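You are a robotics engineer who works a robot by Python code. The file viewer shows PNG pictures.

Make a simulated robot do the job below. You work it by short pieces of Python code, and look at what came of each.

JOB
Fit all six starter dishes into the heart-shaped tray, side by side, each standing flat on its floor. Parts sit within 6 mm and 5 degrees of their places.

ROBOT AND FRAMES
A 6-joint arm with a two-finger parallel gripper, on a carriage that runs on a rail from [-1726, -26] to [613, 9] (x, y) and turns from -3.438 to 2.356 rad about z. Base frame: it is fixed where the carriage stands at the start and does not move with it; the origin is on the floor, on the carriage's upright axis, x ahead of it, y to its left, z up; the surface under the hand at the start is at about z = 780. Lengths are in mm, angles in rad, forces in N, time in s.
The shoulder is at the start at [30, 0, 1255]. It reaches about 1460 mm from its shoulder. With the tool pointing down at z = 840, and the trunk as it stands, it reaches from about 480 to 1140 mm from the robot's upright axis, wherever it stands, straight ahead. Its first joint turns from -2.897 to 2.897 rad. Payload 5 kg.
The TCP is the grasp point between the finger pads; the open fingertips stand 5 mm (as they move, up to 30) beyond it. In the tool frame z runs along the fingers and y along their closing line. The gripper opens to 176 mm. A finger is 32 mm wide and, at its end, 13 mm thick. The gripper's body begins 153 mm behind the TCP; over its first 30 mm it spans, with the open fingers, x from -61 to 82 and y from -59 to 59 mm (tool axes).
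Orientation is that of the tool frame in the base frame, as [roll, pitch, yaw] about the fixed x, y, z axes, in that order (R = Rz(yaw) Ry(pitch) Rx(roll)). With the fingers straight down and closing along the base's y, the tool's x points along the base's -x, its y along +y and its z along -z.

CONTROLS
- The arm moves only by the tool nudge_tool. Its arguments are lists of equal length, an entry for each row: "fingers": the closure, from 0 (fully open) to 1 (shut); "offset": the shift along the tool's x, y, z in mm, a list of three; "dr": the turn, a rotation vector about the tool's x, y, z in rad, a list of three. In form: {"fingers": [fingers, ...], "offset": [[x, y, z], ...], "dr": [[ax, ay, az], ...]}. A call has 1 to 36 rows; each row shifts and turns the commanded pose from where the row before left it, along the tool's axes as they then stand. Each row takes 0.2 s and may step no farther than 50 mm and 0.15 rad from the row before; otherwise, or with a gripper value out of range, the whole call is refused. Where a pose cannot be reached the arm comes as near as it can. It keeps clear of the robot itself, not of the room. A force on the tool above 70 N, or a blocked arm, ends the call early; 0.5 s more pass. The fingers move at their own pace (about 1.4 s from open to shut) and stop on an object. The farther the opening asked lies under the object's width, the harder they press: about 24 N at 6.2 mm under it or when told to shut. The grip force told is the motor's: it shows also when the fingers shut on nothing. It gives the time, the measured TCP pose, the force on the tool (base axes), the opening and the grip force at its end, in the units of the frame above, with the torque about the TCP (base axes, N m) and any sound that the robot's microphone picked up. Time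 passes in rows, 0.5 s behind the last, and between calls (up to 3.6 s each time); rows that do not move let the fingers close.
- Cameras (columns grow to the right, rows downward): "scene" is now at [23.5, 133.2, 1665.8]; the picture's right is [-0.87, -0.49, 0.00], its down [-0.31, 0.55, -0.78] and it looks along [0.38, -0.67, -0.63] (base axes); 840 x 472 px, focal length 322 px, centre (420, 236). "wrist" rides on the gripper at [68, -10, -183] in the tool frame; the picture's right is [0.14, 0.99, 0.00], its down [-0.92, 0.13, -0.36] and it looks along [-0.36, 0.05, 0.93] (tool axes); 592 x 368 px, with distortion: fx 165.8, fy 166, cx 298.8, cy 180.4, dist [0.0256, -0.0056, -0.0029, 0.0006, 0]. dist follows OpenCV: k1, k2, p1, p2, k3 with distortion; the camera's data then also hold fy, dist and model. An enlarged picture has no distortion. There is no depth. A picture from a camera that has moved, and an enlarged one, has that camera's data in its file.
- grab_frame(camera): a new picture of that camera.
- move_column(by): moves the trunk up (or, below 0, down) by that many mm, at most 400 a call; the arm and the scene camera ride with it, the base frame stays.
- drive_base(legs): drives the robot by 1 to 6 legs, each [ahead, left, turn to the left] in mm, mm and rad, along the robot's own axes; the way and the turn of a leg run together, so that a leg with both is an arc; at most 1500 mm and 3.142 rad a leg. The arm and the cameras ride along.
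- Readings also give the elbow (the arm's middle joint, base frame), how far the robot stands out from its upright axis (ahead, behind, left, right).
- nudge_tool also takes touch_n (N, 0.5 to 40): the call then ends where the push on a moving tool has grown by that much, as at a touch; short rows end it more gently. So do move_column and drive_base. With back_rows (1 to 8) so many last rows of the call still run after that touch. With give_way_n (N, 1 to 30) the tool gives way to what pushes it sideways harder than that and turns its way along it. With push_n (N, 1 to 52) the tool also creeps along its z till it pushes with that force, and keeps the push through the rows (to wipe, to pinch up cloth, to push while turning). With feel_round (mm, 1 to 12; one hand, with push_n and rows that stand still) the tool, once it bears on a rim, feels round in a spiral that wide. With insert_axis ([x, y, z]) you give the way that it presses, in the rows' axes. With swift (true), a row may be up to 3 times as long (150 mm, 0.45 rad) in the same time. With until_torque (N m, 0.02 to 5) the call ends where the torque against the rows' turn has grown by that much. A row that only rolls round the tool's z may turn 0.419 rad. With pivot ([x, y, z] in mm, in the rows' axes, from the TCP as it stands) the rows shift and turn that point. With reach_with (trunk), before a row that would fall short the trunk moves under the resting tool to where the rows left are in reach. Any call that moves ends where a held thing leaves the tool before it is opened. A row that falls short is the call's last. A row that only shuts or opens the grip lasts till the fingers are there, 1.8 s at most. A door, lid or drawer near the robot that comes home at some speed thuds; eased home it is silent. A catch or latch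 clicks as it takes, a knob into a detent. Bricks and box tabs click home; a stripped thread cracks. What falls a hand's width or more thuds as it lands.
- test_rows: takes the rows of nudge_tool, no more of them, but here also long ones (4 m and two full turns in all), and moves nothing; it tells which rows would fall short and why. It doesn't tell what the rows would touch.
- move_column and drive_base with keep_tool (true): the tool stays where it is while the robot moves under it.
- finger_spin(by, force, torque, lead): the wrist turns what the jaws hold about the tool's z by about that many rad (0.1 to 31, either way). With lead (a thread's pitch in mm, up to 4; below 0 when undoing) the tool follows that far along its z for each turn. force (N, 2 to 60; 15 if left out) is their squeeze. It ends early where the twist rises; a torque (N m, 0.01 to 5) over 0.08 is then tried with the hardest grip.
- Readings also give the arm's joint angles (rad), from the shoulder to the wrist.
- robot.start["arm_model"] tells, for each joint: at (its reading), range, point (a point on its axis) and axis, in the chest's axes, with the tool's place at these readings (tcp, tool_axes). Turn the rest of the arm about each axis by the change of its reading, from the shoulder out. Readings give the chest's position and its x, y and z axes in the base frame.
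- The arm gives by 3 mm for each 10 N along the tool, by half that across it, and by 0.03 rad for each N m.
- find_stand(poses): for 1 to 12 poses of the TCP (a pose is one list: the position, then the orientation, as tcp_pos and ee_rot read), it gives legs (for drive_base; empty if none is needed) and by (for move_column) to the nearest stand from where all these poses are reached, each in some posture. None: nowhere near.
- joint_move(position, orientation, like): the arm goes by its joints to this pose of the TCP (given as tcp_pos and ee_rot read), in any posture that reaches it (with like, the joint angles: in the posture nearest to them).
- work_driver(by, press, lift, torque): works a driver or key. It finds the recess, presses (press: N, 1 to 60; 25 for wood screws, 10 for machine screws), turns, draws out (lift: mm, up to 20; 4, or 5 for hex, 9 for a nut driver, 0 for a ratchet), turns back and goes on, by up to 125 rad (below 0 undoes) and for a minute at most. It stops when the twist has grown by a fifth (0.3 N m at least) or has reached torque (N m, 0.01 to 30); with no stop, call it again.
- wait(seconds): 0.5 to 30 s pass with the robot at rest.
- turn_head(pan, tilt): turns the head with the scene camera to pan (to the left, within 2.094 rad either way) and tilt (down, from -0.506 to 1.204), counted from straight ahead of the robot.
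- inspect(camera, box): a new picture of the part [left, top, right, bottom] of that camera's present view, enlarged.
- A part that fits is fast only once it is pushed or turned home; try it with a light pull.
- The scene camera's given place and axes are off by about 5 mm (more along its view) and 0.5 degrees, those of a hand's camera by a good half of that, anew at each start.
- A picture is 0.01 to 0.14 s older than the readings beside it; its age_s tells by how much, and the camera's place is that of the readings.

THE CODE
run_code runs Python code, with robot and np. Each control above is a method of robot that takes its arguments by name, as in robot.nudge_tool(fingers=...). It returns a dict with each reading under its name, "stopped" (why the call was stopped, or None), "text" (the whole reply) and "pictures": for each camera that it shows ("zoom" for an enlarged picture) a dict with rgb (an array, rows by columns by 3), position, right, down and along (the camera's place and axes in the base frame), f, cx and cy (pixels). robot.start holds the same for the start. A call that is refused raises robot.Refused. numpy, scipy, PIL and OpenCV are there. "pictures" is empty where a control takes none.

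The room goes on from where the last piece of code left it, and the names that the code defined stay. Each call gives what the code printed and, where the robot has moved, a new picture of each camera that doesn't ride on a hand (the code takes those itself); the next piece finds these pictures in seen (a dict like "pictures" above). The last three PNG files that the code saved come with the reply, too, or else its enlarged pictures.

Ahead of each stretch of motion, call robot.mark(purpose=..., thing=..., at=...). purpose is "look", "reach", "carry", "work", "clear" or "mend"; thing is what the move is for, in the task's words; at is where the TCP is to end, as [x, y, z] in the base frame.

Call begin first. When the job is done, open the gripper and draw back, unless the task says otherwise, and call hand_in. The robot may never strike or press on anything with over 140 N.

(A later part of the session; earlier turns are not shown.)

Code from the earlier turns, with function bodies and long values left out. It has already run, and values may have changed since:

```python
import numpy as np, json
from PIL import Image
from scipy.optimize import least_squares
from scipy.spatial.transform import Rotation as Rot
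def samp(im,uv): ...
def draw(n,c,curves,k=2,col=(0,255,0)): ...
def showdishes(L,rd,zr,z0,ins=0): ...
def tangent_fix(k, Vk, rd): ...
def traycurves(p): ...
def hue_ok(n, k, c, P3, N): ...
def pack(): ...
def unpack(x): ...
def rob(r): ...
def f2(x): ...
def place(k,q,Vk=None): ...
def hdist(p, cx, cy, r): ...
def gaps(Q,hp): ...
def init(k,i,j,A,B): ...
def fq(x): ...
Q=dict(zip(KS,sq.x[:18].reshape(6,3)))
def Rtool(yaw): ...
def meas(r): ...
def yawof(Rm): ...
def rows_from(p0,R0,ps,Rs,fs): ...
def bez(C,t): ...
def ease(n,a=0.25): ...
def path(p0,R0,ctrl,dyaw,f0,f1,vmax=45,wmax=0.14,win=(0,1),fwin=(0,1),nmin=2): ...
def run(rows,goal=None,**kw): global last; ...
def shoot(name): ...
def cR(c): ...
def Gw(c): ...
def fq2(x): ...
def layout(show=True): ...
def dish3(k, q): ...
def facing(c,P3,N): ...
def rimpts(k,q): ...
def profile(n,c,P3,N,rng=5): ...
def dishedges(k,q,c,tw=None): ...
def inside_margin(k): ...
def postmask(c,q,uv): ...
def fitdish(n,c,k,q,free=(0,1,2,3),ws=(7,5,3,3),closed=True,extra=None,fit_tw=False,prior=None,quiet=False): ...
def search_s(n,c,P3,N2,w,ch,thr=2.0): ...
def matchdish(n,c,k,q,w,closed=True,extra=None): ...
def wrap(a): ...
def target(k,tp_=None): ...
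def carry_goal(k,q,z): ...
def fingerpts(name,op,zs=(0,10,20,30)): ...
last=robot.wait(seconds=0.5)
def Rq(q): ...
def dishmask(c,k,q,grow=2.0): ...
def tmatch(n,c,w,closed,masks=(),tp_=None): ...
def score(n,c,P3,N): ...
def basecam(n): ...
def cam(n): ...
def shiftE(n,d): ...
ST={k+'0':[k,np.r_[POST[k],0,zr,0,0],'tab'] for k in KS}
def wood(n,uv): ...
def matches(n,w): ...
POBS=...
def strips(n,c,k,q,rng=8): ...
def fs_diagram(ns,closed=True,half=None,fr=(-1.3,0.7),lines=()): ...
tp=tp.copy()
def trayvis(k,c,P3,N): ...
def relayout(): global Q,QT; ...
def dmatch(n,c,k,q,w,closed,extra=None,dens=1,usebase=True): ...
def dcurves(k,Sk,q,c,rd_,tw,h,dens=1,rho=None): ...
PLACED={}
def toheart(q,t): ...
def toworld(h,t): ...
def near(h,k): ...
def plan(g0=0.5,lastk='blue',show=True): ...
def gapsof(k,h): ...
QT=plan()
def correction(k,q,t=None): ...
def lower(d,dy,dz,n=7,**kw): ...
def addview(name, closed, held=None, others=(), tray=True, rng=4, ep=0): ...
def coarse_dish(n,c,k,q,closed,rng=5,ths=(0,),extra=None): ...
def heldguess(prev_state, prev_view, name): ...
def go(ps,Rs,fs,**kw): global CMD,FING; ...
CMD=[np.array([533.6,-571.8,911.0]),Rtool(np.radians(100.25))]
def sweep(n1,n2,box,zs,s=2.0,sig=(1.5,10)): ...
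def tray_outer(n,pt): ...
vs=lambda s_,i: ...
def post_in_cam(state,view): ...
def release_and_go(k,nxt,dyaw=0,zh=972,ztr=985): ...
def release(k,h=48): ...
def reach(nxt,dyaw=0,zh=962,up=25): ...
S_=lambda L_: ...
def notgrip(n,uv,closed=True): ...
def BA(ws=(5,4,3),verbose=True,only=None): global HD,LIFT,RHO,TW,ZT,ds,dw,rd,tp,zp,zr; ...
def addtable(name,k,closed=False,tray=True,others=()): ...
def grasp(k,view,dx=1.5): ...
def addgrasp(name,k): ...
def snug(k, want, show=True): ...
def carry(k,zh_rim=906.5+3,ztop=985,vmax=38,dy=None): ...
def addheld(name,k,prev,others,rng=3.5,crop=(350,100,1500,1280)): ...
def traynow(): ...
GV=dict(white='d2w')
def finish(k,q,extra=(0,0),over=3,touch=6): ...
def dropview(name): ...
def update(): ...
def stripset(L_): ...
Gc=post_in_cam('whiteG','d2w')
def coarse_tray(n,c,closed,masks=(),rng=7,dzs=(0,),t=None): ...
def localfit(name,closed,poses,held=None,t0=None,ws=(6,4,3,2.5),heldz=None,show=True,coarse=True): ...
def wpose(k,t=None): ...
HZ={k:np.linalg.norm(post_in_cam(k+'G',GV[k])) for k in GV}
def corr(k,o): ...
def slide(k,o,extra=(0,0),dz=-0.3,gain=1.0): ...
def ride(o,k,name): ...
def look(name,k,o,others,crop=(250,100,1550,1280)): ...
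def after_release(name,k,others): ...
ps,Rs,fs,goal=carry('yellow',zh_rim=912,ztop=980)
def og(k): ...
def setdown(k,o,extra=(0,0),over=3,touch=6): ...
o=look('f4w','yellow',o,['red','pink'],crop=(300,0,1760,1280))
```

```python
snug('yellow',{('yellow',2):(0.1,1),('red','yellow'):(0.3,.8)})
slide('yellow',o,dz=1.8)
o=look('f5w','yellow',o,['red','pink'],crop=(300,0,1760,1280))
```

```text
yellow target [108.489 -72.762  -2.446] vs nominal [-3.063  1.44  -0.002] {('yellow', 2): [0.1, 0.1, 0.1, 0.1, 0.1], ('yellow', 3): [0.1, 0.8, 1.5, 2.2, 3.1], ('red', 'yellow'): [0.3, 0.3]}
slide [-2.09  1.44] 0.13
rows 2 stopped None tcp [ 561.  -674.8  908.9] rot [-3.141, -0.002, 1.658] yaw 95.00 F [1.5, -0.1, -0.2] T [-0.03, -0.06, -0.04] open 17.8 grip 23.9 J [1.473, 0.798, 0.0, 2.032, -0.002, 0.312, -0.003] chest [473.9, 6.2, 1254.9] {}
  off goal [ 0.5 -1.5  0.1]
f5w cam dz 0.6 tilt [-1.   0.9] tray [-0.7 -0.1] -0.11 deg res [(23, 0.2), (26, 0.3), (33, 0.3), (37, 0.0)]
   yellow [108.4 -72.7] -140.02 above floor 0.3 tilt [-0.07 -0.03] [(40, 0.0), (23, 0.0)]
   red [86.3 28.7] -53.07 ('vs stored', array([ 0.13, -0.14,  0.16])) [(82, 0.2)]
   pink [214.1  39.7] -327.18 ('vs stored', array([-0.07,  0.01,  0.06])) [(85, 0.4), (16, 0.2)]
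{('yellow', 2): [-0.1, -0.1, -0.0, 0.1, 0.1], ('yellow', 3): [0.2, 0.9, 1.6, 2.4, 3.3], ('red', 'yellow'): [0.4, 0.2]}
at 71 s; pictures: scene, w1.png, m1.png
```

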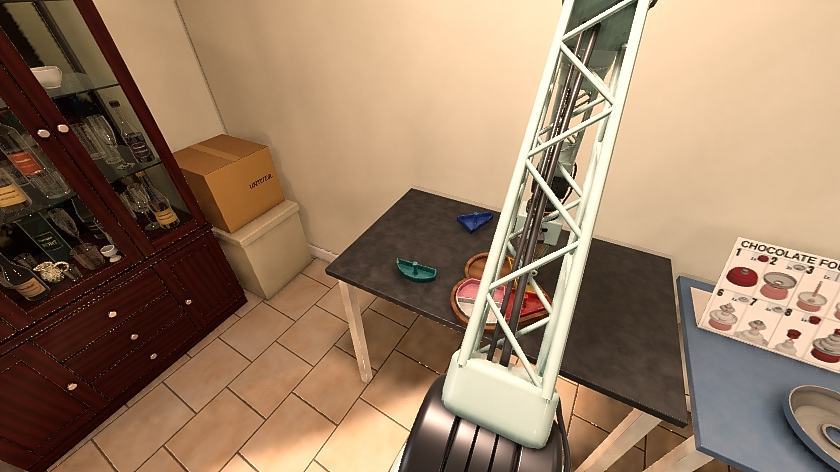

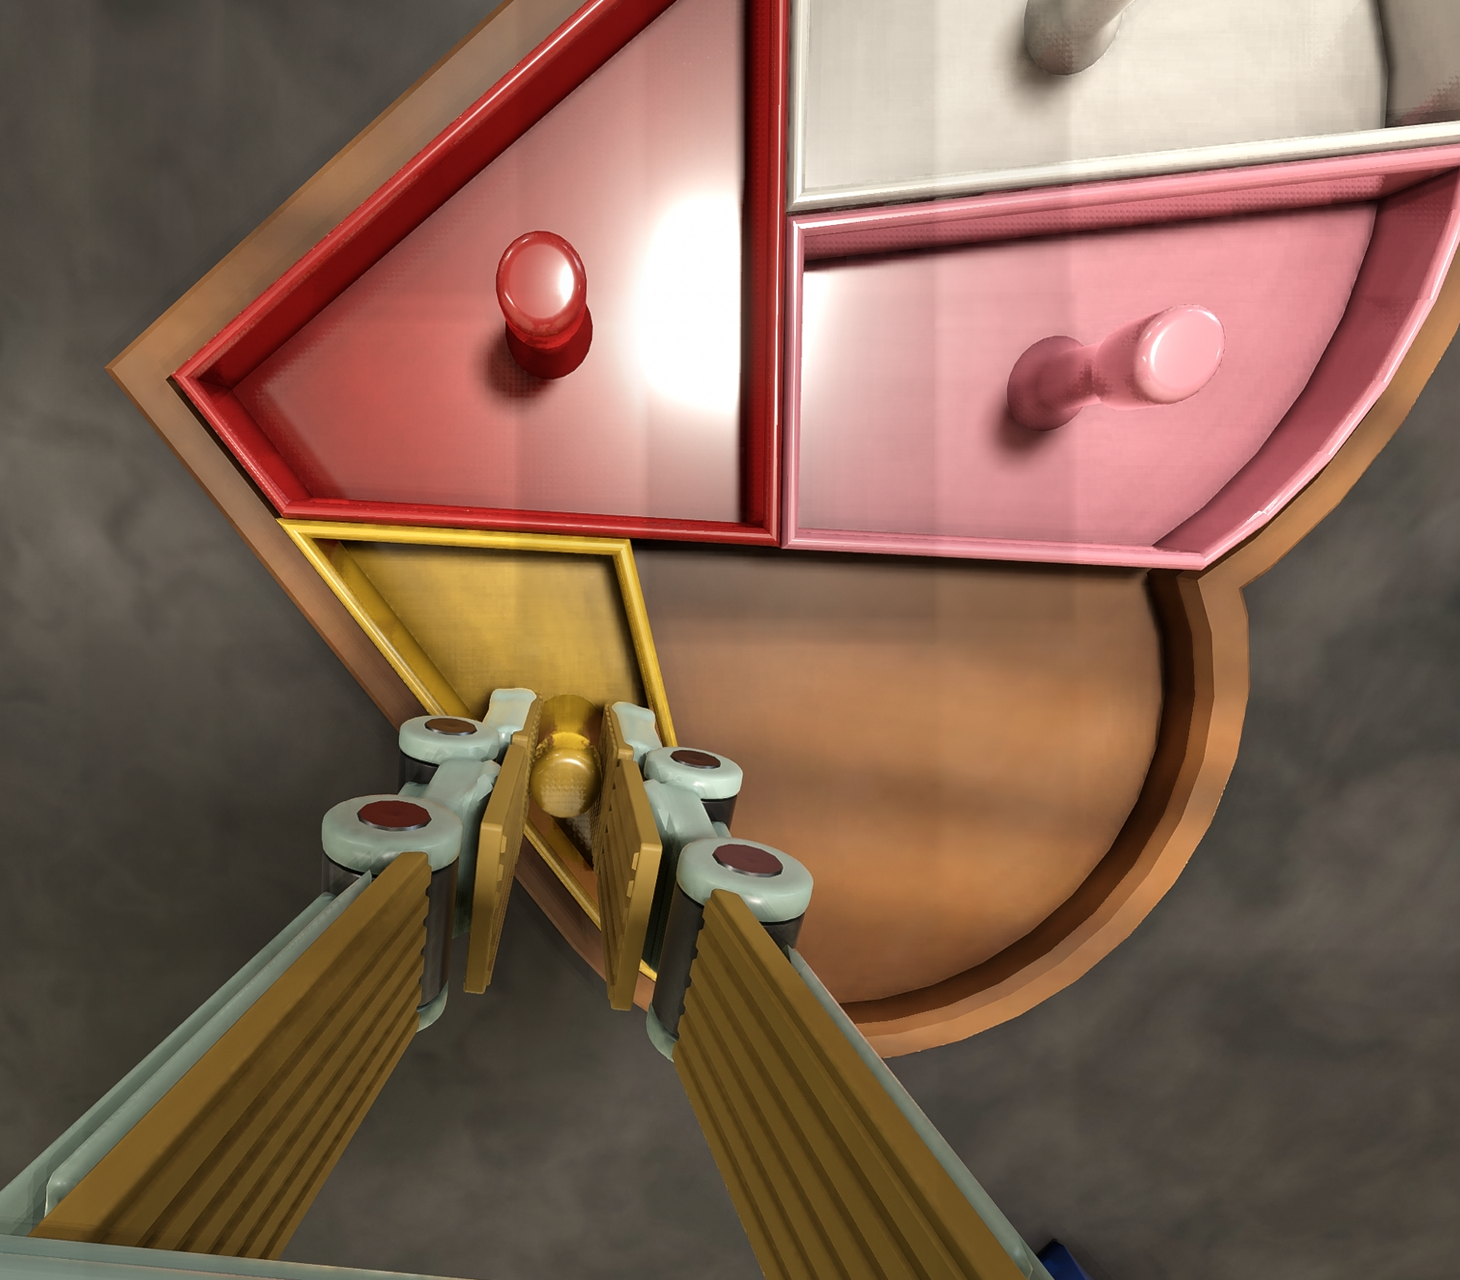

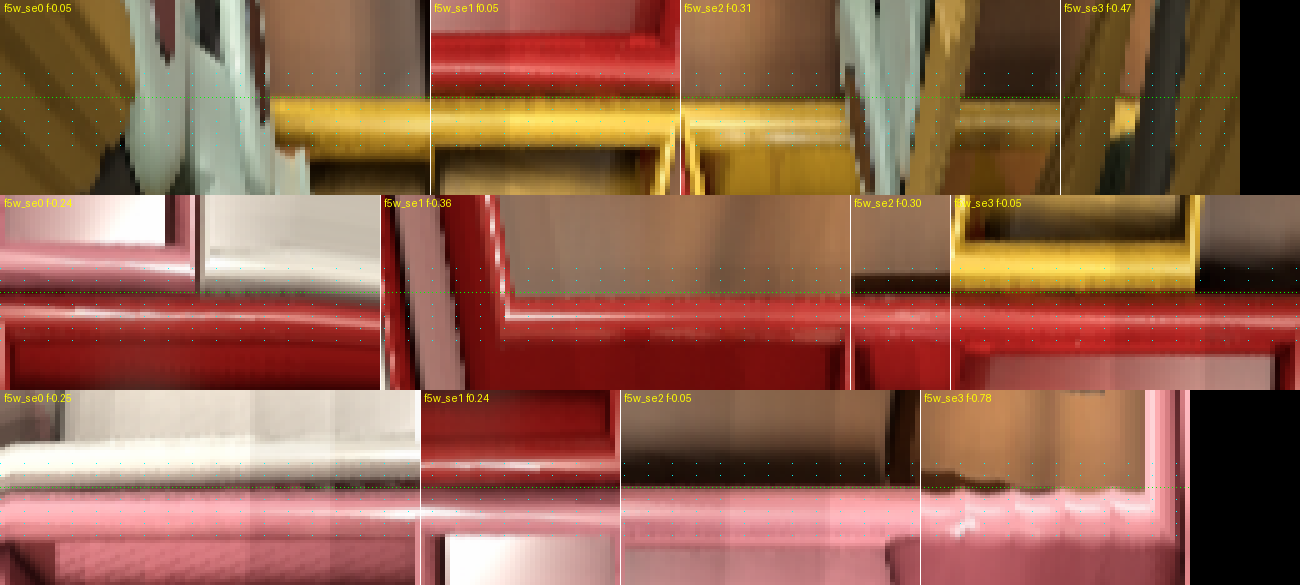

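```python
PLACED['yellow']=o['H']['yellow']
release('yellow'); o=after_release('f6w','yellow',['red','pink'])
reach('teal'); c=shoot('g1w'); Image.fromarray(c['rgb']).crop((400,250,1400,1100)).save('w2.png')
addtable('g1w','teal',tray=False)
BA(ws=(5,4,3,2.5),only=['f6w','g1w']); update(); relayout()
stripset([('f6w','yellowP'),('g1w','teal0')])
print({k:((near(PLACED[k],k)-Q[k])*[1,1,57.3]).round(1).tolist() for k in PLACED})
```

```text
rows 5 stopped None tcp [ 559.  -675.   956.1] rot [-3.141, 0.0, 1.658] yaw 95.00 F [-0.1, 0.2, 0.4] T [-0.03, -0.02, -0.03] open 35.1 grip 0.1 J [1.477, 0.731, 0.0, 2.03, 0.0, 0.38, -0.007] chest [473.9, 6.2, 1254.9] {}
  off goal [-1.5 -1.7 -0.7]
f6w cam dz -0.3 tilt [1.8 1. ] tray [0.3 0.4] 0.06 deg res [(24, 0.4), (25, 0.3), (42, 0.3), (52, 0.1)]
   yellow [108.2 -72.8] -140.09 ('vs stored', array([-0.19, -0.06, -0.07])) [(51, 0.2), (23, 0.2)]
   red [86.3 28.8] -53.11 ('vs stored', array([0.12, 0.  , 0.13])) [(122, 0.3)]
   pink [212.   39.2] -327.33 ('vs stored', array([-2.24, -0.51, -0.08])) [(94, 0.4), (18, 0.3)]
rows 11 stopped None tcp [ 900.4 -551.8  963.2] rot [-3.141, -0.006, 1.656] yaw 94.88 F [-0.9, 0.1, -0.8] T [0.05, 0.02, -0.01] open 41.4 grip 0.1 J [0.939, 0.723, 0.0, 2.025, 0.005, 0.398, 0.527] chest [473.9, 6.2, 1255.0] {}
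  off goal [ 0.  -1.   1.2]
shift [ 0.  -0.5]
dw [2.8189 2.2332 0.6685 0.0039 0.0041 0.0016] 
tp [ 449.688 -606.043    0.05   195.873   64.944   92.439   13.332  858.101  870.228  874.294    2.376    1.874] 
g [ 91.03   4.09  19.07 847.44  47.67   0.38  15.5 ] {}
f6w [-0.4  0.2  0.4] [ 1.8 -0.7  0.9] | g1w [ 0.  -0.3 -0.2] [0.3 0.  0.2] | 
f6w_s tray [('floor', 23, -0.2, 0.5), ('cham', 24, -0.1, 0.3), ('itop', 31, 0.1, 0.3), ('sh', 52, -0.0, 0.2)]
f6w_s yellowP [('out', 51, -0.0, 0.0), ('inn', 23, 0.0, 0.2)]
f6w_s redP [('out', 122, 0.3, 0.4)]
f6w_s pinkP [('out', 94, -0.5, 0.5), ('inn', 17, 0.1, 0.3)]
g1w_s teal0 [('out', 33, -0.0, 0.3), ('inn', 33, 0.0, 0.3)]
teal0 [ 900.4 -550.8] 0.0 866.5 [0. 0.] | redP [ 534.4 -573. ] -50.38 882.0 [0. 0.] | pinkP [ 661.7 -555.8] 35.56 882.0 [0. 0.] | yellowP [ 561.3 -673.4] -137.25 882.0 [0. 0.] | 

gaps [1.2011 1.09  ]
{('red', 1): [1.1, 1.0, 1.0, 0.9, 0.8], ('red', 2): [1.4, 1.4, 1.4, 1.3, 1.3], ('blue', 1): [1.6, 1.6, 1.6, 1.6, 1.5], ('teal', 0): [1.5, 1.0, 0.7, 0.5, 0.6], ('white', 0): [1.8, 1.9, 1.9, 1.7, 1.5], ('white', 1): [1.5, 1.4, 1.3, 1.1, 1.0], ('pink', 3): [0.5, 0.7, 0.9, 1.1, 1.4], ('yellow', 2): [0.5, 0.6, 0.6, 0.6, 0.7], ('yellow', 3): [0.7, 1.1, 1.5, 1.9, 2.3], ('red', 'yellow'): [1.4, 0.9], ('red', 'blue'): [0.1, 1.1], ('red', 'pink'): [0.5, 1.0], ('red', 'white'): [1.3, 1.5], ('pink', 'white'): [1.7, 1.5], ('pink', 'blue'): [0.9, 2.5], ('pink', 'teal'): [1.2, 1.4], ('yellow', 'blue'): [1.6, -0.5], ('blue', 'teal'): [0.9, 0.4]}
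{'red': [-0.6, 1.1, 0.2], 'white': [-1.8, 0.5, 0.4], 'pink': [-1.4, 2.5, 1.0], 'yellow': [-2.7, 1.6, -0.1]}
at 76 s; pictures: scene, w1.png, w2.png, m1.png
```

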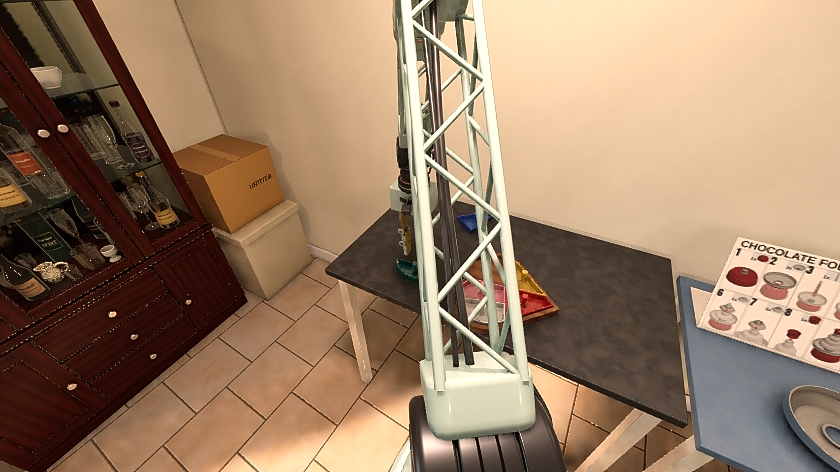

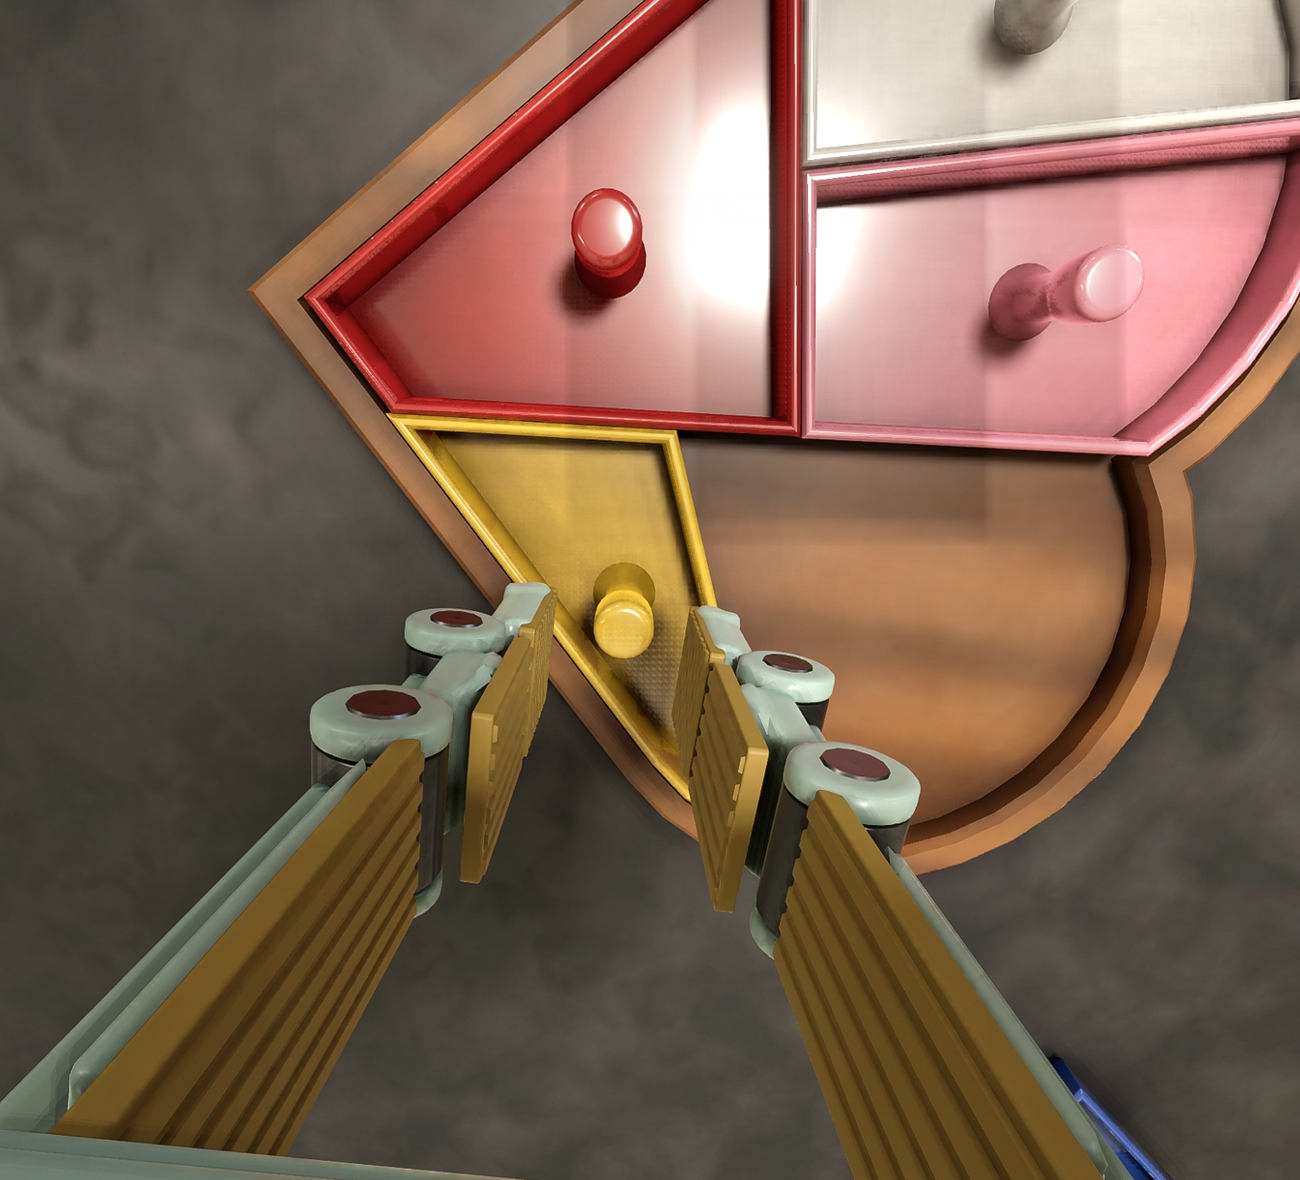

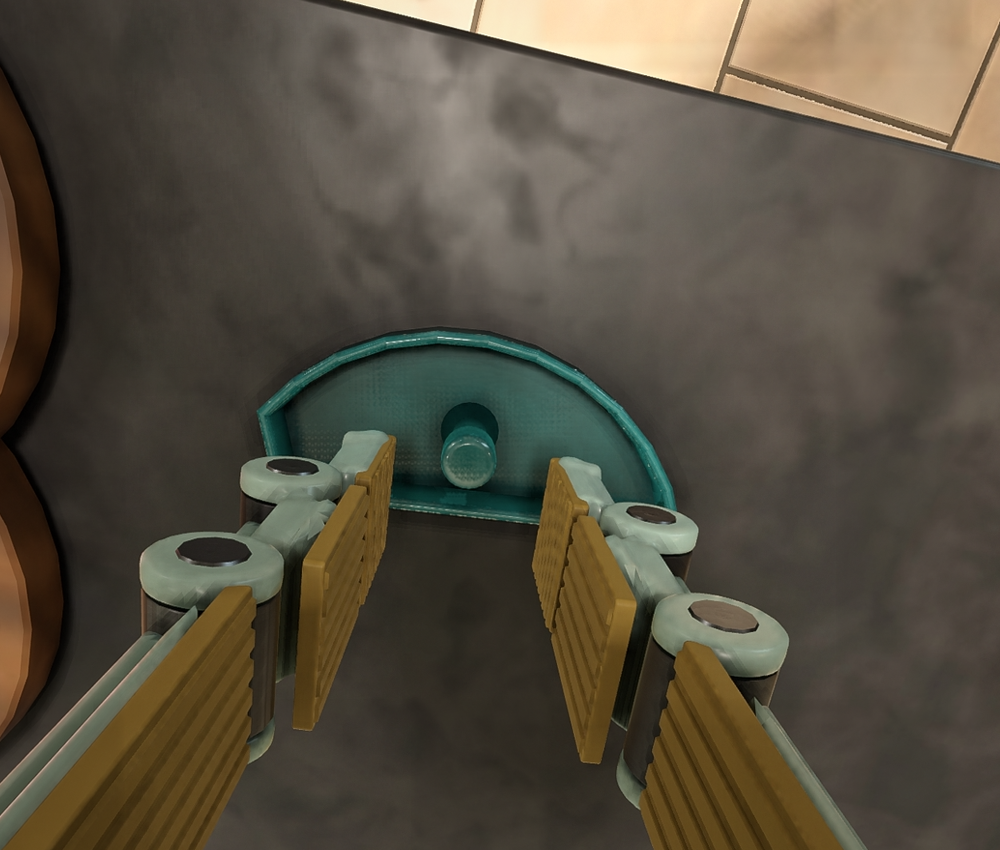

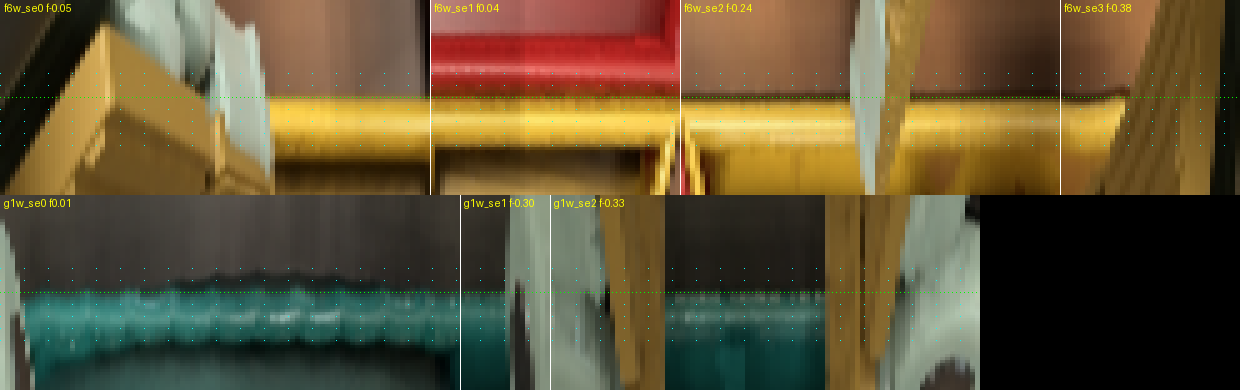

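```python
POBS['g1w_s']=dict(Tp=(868,713))
grasp('teal','g1w',dx=-0.5); addgrasp('g2w','teal'); GV['teal']='g2w'; BA(ws=(3.5,2.5),only=['g2w']); print(post_in_cam('tealG','g2w'),Gc)
update(); HZ['teal']=np.linalg.norm(post_in_cam('tealG','g2w'))
def tealtarget(g,dth=0):
    th=Q['teal'][2]+dth
    def f(x):
        Q_=dict(Q); Q_['teal']=np.r_[x,th]; return gaps(Q_,tp[3:6])[0]['teal',0]-g
    QT['teal']=np.r_[least_squares(f,Q['teal'][:2]).x,th]; print('teal target',(QT['teal']-Q['teal']).round(3),gapsof('teal',QT['teal']))
tealtarget(1.3)
ps,Rs,fs,goal=carry('teal',zh_rim=912,ztop=975)
print(robot.test_rows(**rows_from(*CMD,ps,Rs,fs))['text'])
```

```text
move [  0.1  -1.3 -68.4] goal [ 900.4 -552.1  893.6]
rows 7 stopped None tcp [ 899.8 -550.9  894.4] rot [3.141, -0.004, 1.656] yaw 94.88 F [-0.4, 0.5, -0.3] T [-0.01, 0.03, 0.04] open 17.3 grip 23.4 J [0.941, 0.822, 0.0, 2.03, 0.01, 0.293, 0.522] chest [473.9, 6.2, 1255.0] {'mean force': [0.04, 0.61, 0.16]}
  off goal [-0.6  1.2  0.8]
held shift [-1.5  0.5  0.   0.   0.   0. ]
dw [2.8168 2.237  0.6657 0.004  0.0041 0.0016] 
tp [ 449.688 -606.042    0.05   195.874   64.944   92.439   13.333  858.097  870.223  874.289    2.376    1.877] 
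g [ 90.96   4.09  19.07 847.43  47.63   0.37  15.49] {}
g2w [ 0.   0.  -0.1] [0.  0.1 0. ] | 
g2w_s tealG [('out', 33, -0.0, 0.2), ('inn', 32, 0.2, 0.5)]
tealG [ 899.4 -550.5] 0.06 866.5 [0. 0.] | 
[ -4.2056 -13.483  220.8225] [ -3.8144 -15.6386 220.4788]
teal target [-0.748 -0.6    0.   ] {('teal', 0): [1.4, 1.3, 1.3, 1.3, 1.4], ('pink', 'teal'): [4.1, 4.9]}
[ 699.6 -670.7  939.1] -102.0 [[900.0, -552.0, 897.0], [900.0, -552.0, 904.0], [900.0, -552.0, 908.0], [900.0, -552.0, 916.0], [898.0, -554.0, 928.0], [891.0, -558.0, 943.0], [879.0, -565.0, 956.0], [864.0, -573.0, 965.0], [849.0, -583.0, 971.0], [832.0, -592.0, 975.0], [816.0, -602.0, 977.0], [799.0, -612.0, 979.0], [783.0, -622.0, 980.0], [766.0, -631.0, 980.0], [750.0, -641.0, 979.0], [733.0, -651.0, 977.0], [717.0, -660.0, 972.0], [705.0, -667.0, 963.0], [701.0, -670.0, 952.0], [700.0, -671.0, 943.0], [700.0, -671.0, 939.0], [700.0, -671.0, 939.0]]
least clearance 7.5
every row is in reach
at 78 s; pictures: scene, w1.png
```

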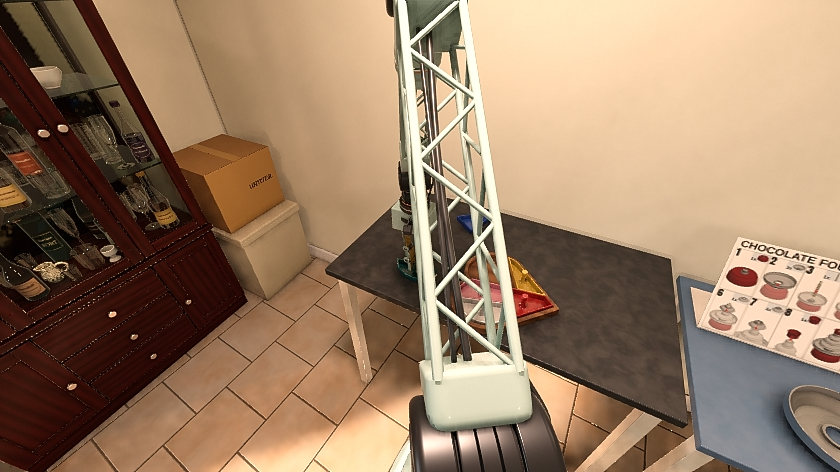

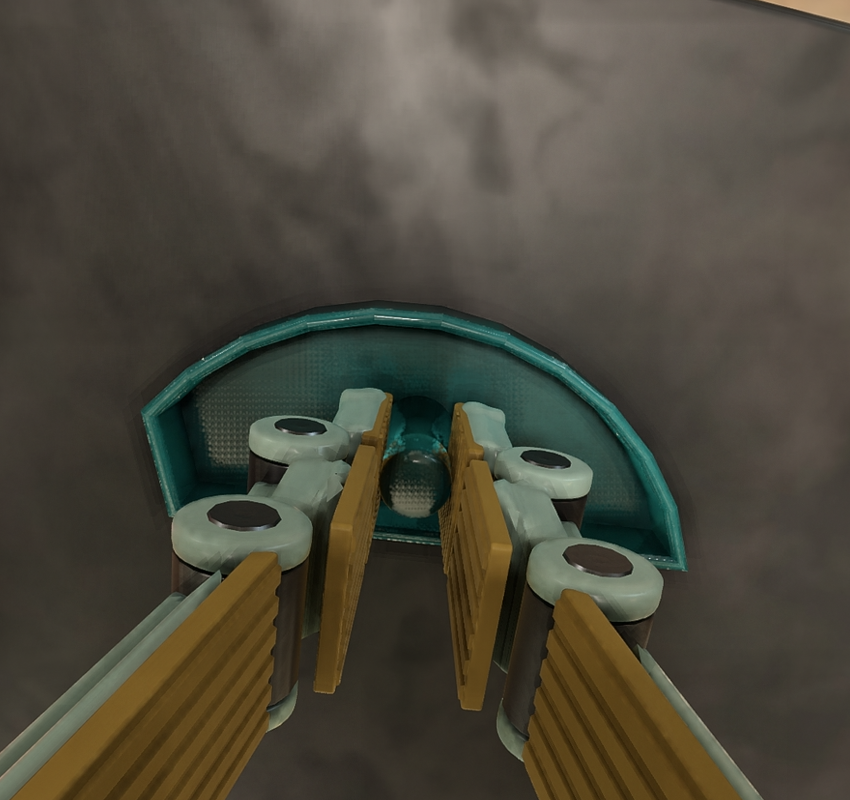

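```python
robot.mark(purpose='carry',thing='teal starter dish',at=goal.tolist())
go(ps,Rs,fs)
if last['stopped'] is None: o=look('g3w','teal',og('teal'),['pink','white'],crop=(0,200,1500,1280))
```

```text
rows 22 stopped None tcp [ 699.1 -671.9  938.4] rot [3.141, 0.006, -0.116] yaw -6.65 F [-0.8, 0.7, -1.8] T [-0.04, -0.05, 0.01] open 17.3 grip 24.0 J [1.274, 0.773, 0.0, 1.977, -0.012, 0.394, 1.983] chest [473.9, 6.2, 1255.0] {}
  off goal [-0.5 -1.2 -0.7]
g3w cam dz -0.1 tilt [-0.4 -1.2] tray [0.1 1. ] -0.09 deg res [(13, 0.8), (25, 0.4), (50, 0.6), (11, 0.3), (28, 0.4)]
   teal [246.5 -78. ] -104.25 above floor 28.8 tilt [0.06 0.01] [(32, 0.3), (32, 0.3)]
   pink [217.7  40.9] -327.14 ('vs stored', array([3.49, 1.18, 0.14])) [(39, 0.0), (22, 1.0)]
   white [190.1 110.3] 93.09 ('vs stored', array([-0.87,  0.3 ,  0.32])) [(61, 0.2), (39, 0.1)]
{('teal', 0): [-0.3, 0.9, 2.2, 3.4, 4.1], ('pink', 'teal'): [5.6, 6.2]}
at 83 s; pictures: scene, w1.png, m1.png
```

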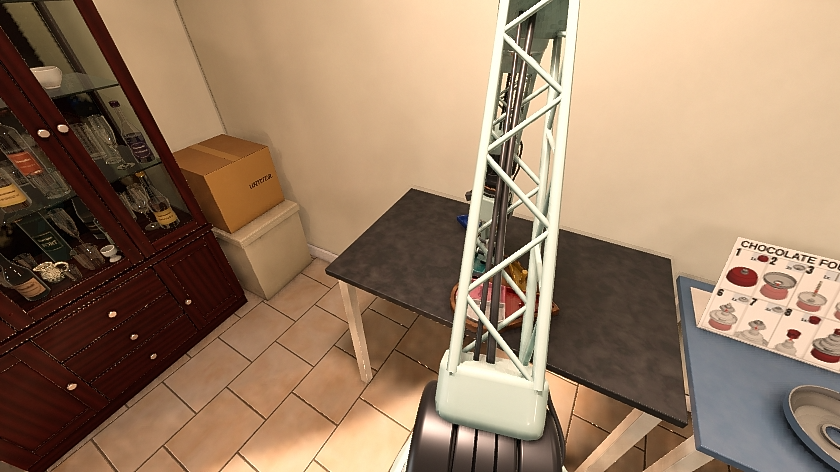

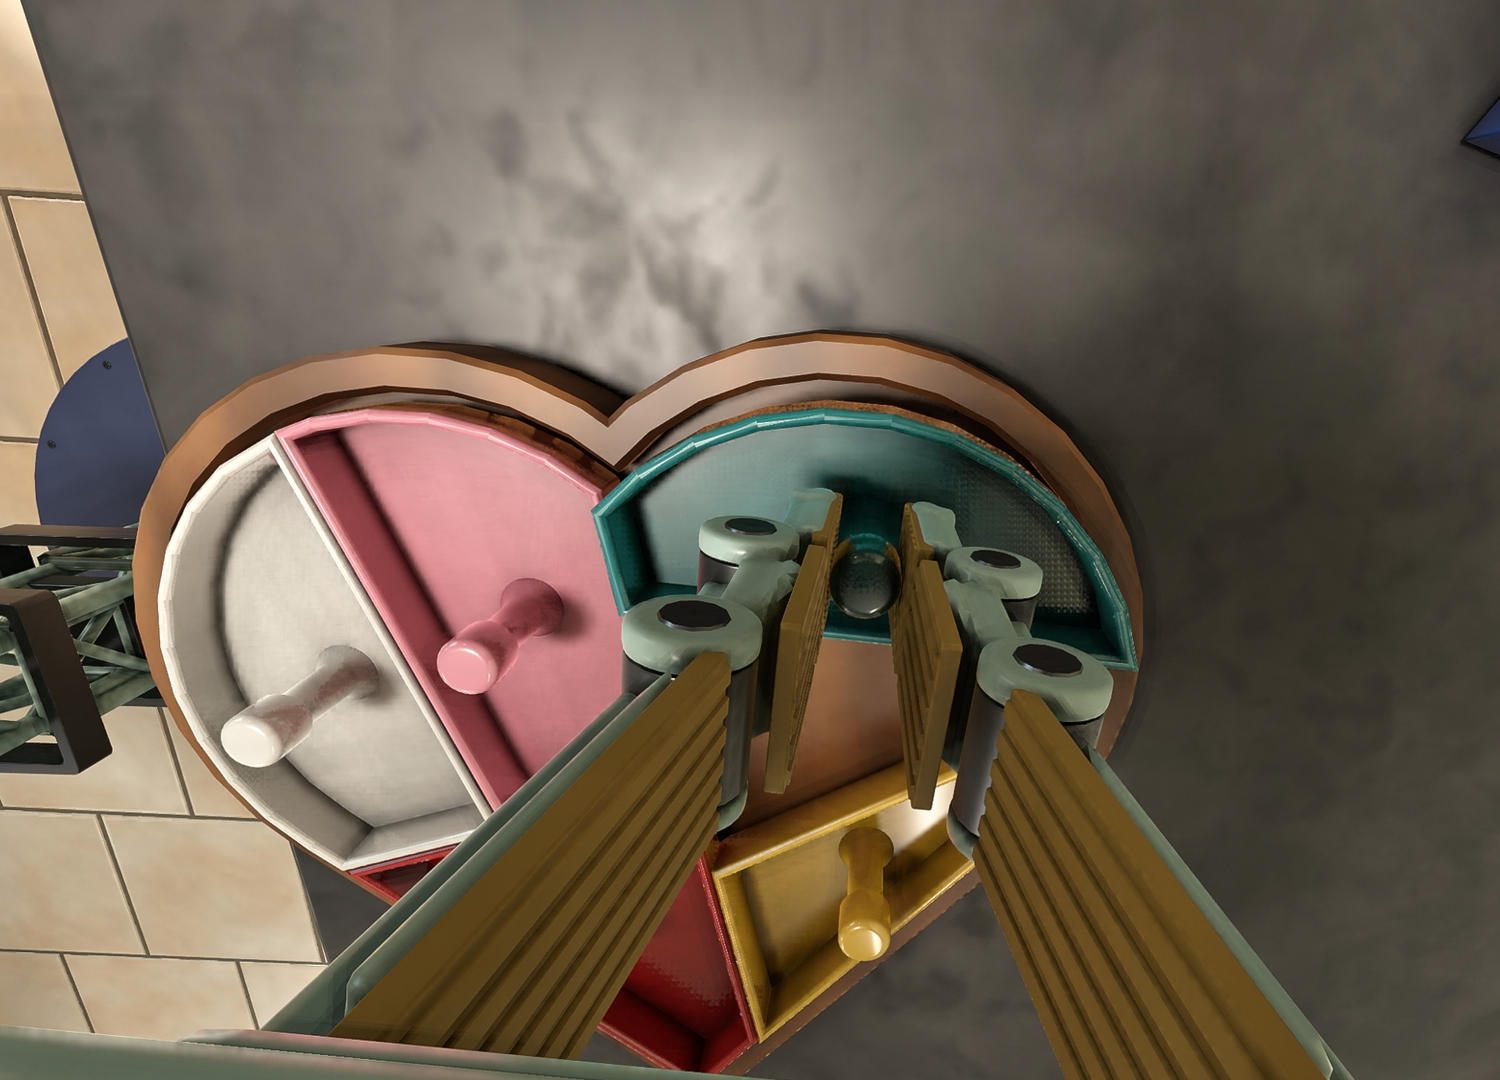

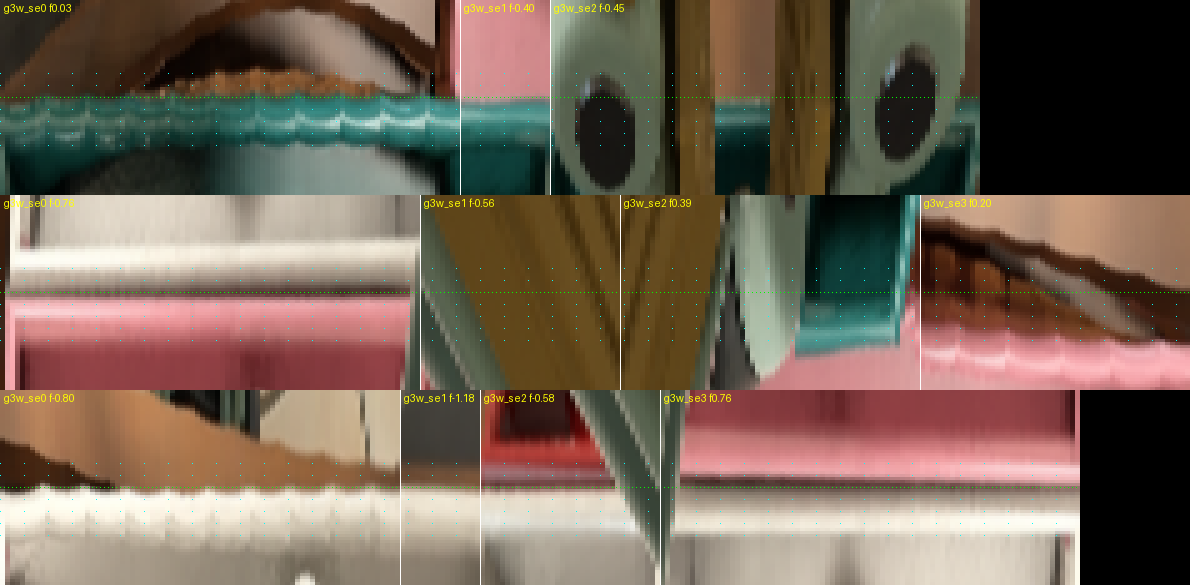

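```python
t_=o['t']
o=localfit('g3w',True,dict(teal=o['P']['teal'],pink=wpose('pink',t_),white=wpose('white',t_),yellow=wpose('yellow',t_),red=wpose('red',t_)),'teal',t0=t_,heldz=HZ['teal'],coarse=False,ws=(4,3,2.5)); print(gapsof('teal',o['H']['teal']))
c=o['c']; draw('g3w_s',c,[P3[trayvis(kk,c,P3,N)] for kk,(P3,N) in traycurves(o['t']).items()],1.6).crop((150,780,1900,1700)).save('m2.png')
```

```text
g3w cam dz -0.0 tilt [-1.5 -1. ] tray [0.1 0.5] -0.06 deg res [(21, 0.4), (39, 0.4), (12, 0.3), (28, 0.4)]
   teal [246.5 -77.9] -104.3 above floor 28.8 tilt [0.04 0.01] [(32, 0.3), (32, 0.3)]
   pink [214.7  39.9] -327.1 ('vs stored', array([0.45, 0.18, 0.17])) [(43, 0.3), (23, 0.7)]
   white [191.1 110.1] 91.99 ('vs stored', array([ 0.12,  0.13, -0.77])) [(59, 0.6), (39, 1.2)]
   yellow [108.1 -72.6] -139.91 ('vs stored', array([-0.01,  0.12,  0.17])) [(39, 0.2), (22, 0.3)]
   red [86.3 28.7] -52.78 ('vs stored', array([ 0.12, -0.07,  0.44])) [(6, 0.0), (29, 0.3)]
{('teal', 0): [-0.2, 1.0, 2.3, 3.4, 4.0], ('pink', 'teal'): [5.5, 6.1]}
at 83 s; pictures: m1.png, m2.png
```

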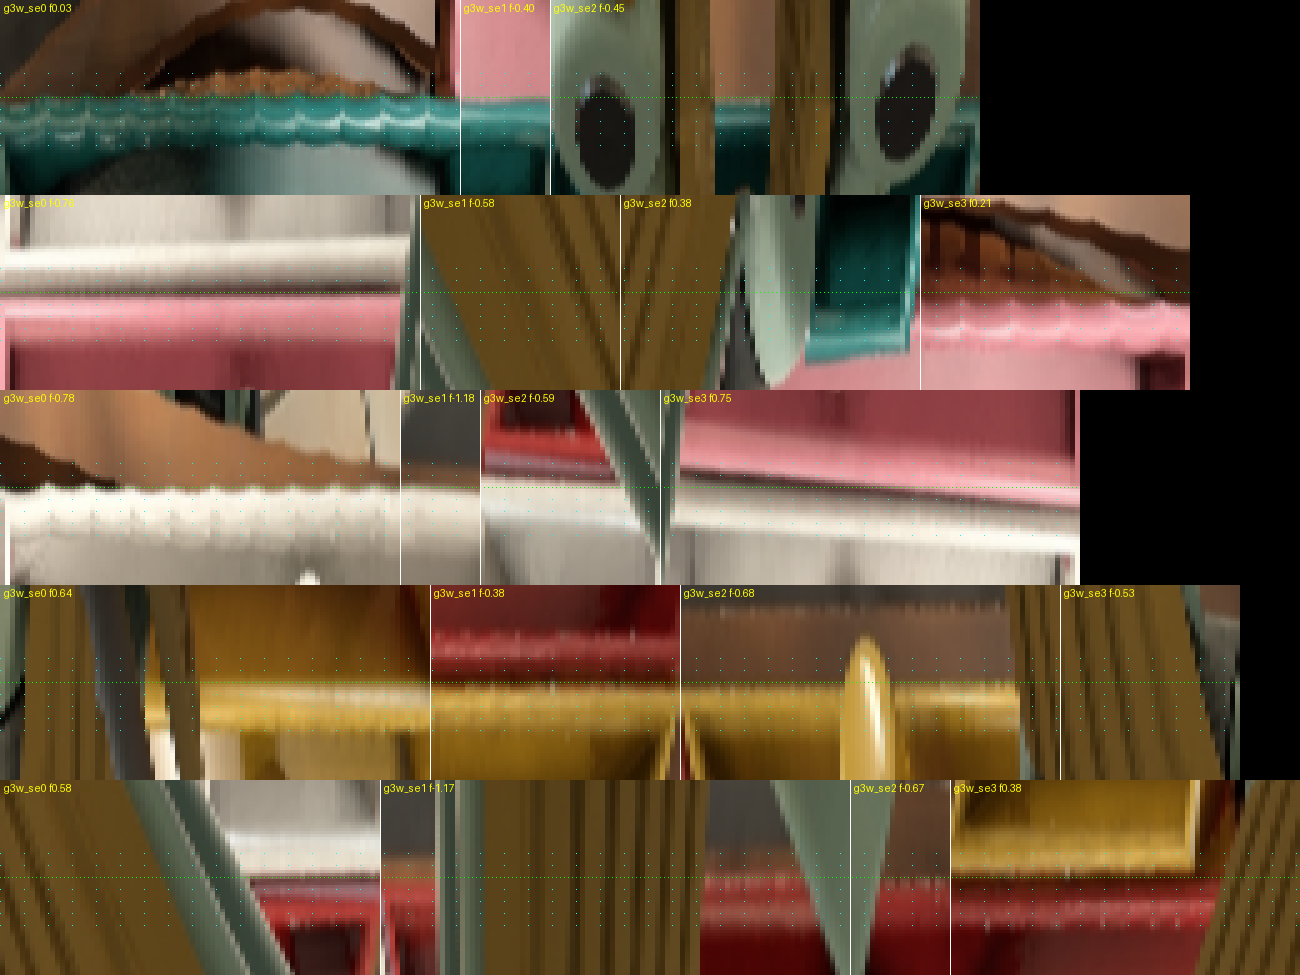

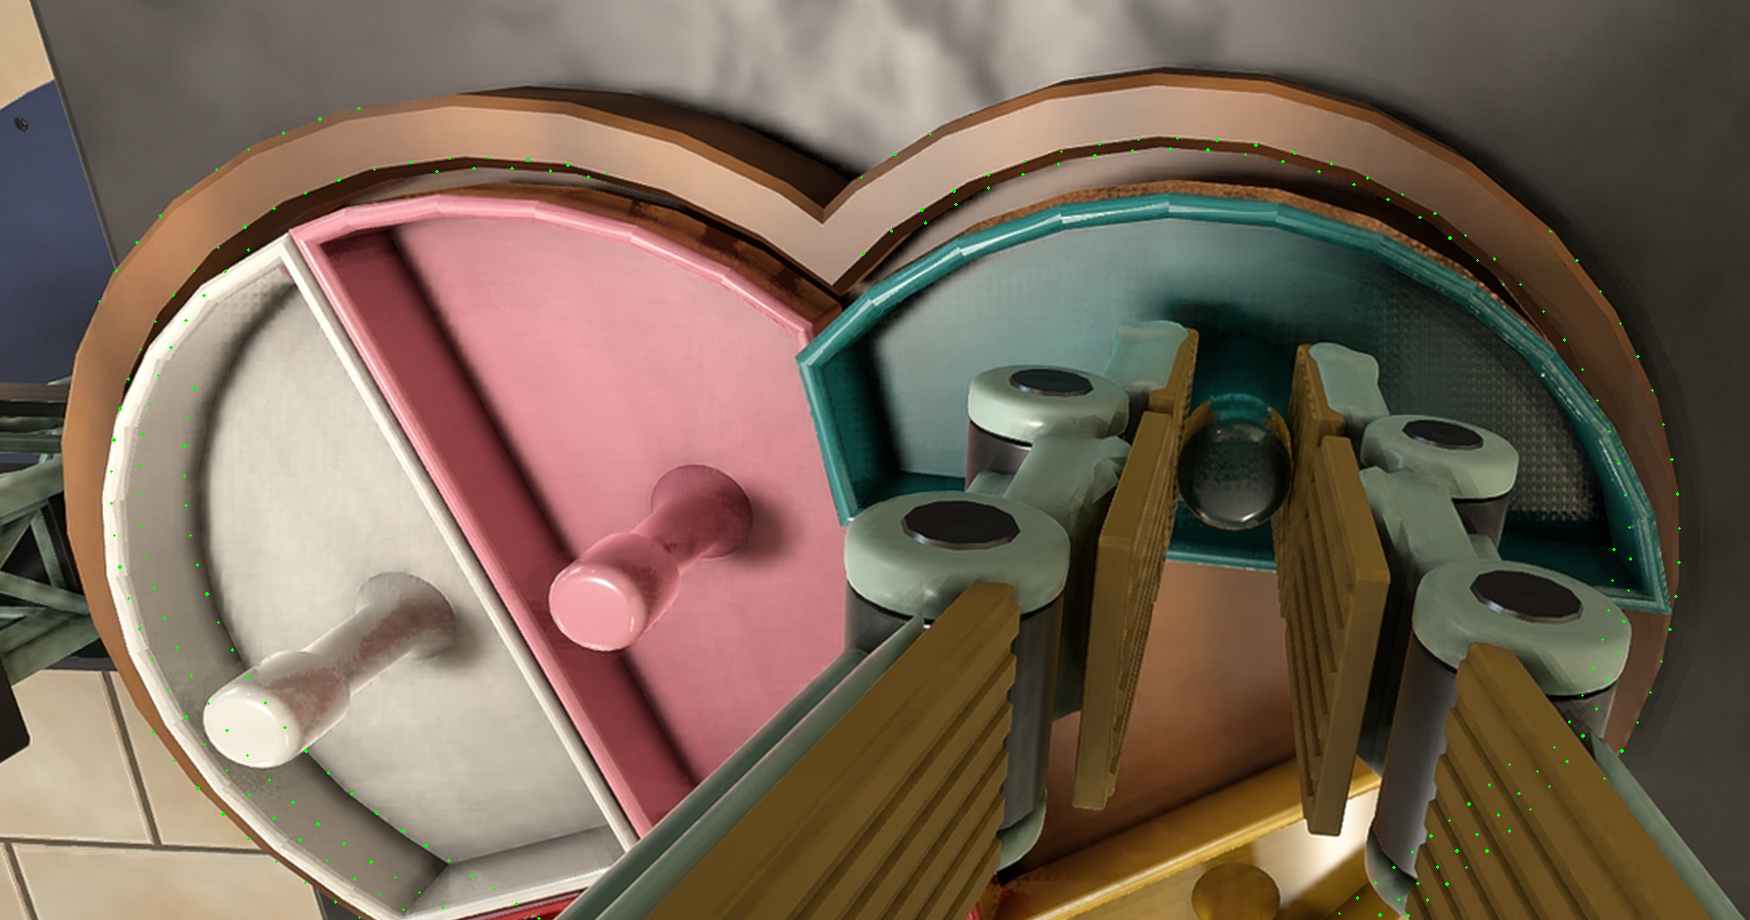

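```python
def look(name,k,o,others,crop=(250,100,1550,1280)):
    c=shoot(name); Image.fromarray(c['rgb']).crop(crop).save('w1.png')
    o1=localfit(name,True,{k:ride(o,k,name),**{a:wpose(a) for a in others}},k,heldz=HZ[k],show=False); t_=o1['t']
    o2=localfit(name,True,{k:o1['P'][k],**{a:wpose(a,t_) for a in others}},k,t0=t_,heldz=HZ[k],coarse=False,ws=(4,3,2.5)); print(gapsof(k,o2['H'][k])); return o2
tealtarget(0.7)
setdown('teal',o,over=2)
o=look('g4w','teal',o,['pink','white','yellow','red'],crop=(0,400,1400,1280))
```

```text
teal target [-0.045 -0.848  0.   ] {('teal', 0): [1.0, 0.6, 0.5, 0.6, 1.0], ('pink', 'teal'): [4.5, 5.2]}
corr [2.36 1.39] -0.43 down 28.8
rows 13 stopped None tcp [ 701.4 -669.7  910.5] rot [-3.14, 0.005, -0.126] yaw -7.22 F [-0.4, -0.1, 4.7] T [0.02, -0.03, -0.06] open 17.3 grip 23.5 J [1.269, 0.813, 0.0, 1.979, -0.016, 0.353, 1.998] chest [473.9, 6.3, 1255.0] {}
  off goal [-0.5 -0.4  1.9]
g4w cam dz -0.4 tilt [-1.5  0.6] tray [-0.3  1.1] -0.10 deg res [(9, 0.7), (47, 0.5), (13, 0.4), (28, 0.4)]
   teal [249.2 -76.4] -104.7 above floor 0.2 tilt [ 0.   -0.02] [(32, 0.3), (32, 0.3)]
   pink [214.1  39.6] -328.05 ('vs stored', array([-0.1 , -0.07, -0.77])) [(38, 1.0), (33, 0.9)]
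   white [191.8 109.1] 92.84 ('vs stored', array([ 0.76, -0.86,  0.07])) [(17, 0.7), (37, 0.2)]
   yellow [107.7 -72.7] -140.03 ('vs stored', array([-0.47,  0.03,  0.06])) [(20, 0.3), (25, 0.0)]
   red [86.5 28.6] -52.9 ('vs stored', array([ 0.29, -0.19,  0.32])) [(21, 0.5)]
{('teal', 0): [1.2, 0.6, 0.3, 0.3, 0.7], ('pink', 'teal'): [4.3, 5.0]}
at 86 s; pictures: scene, w1.png, m1.png
```

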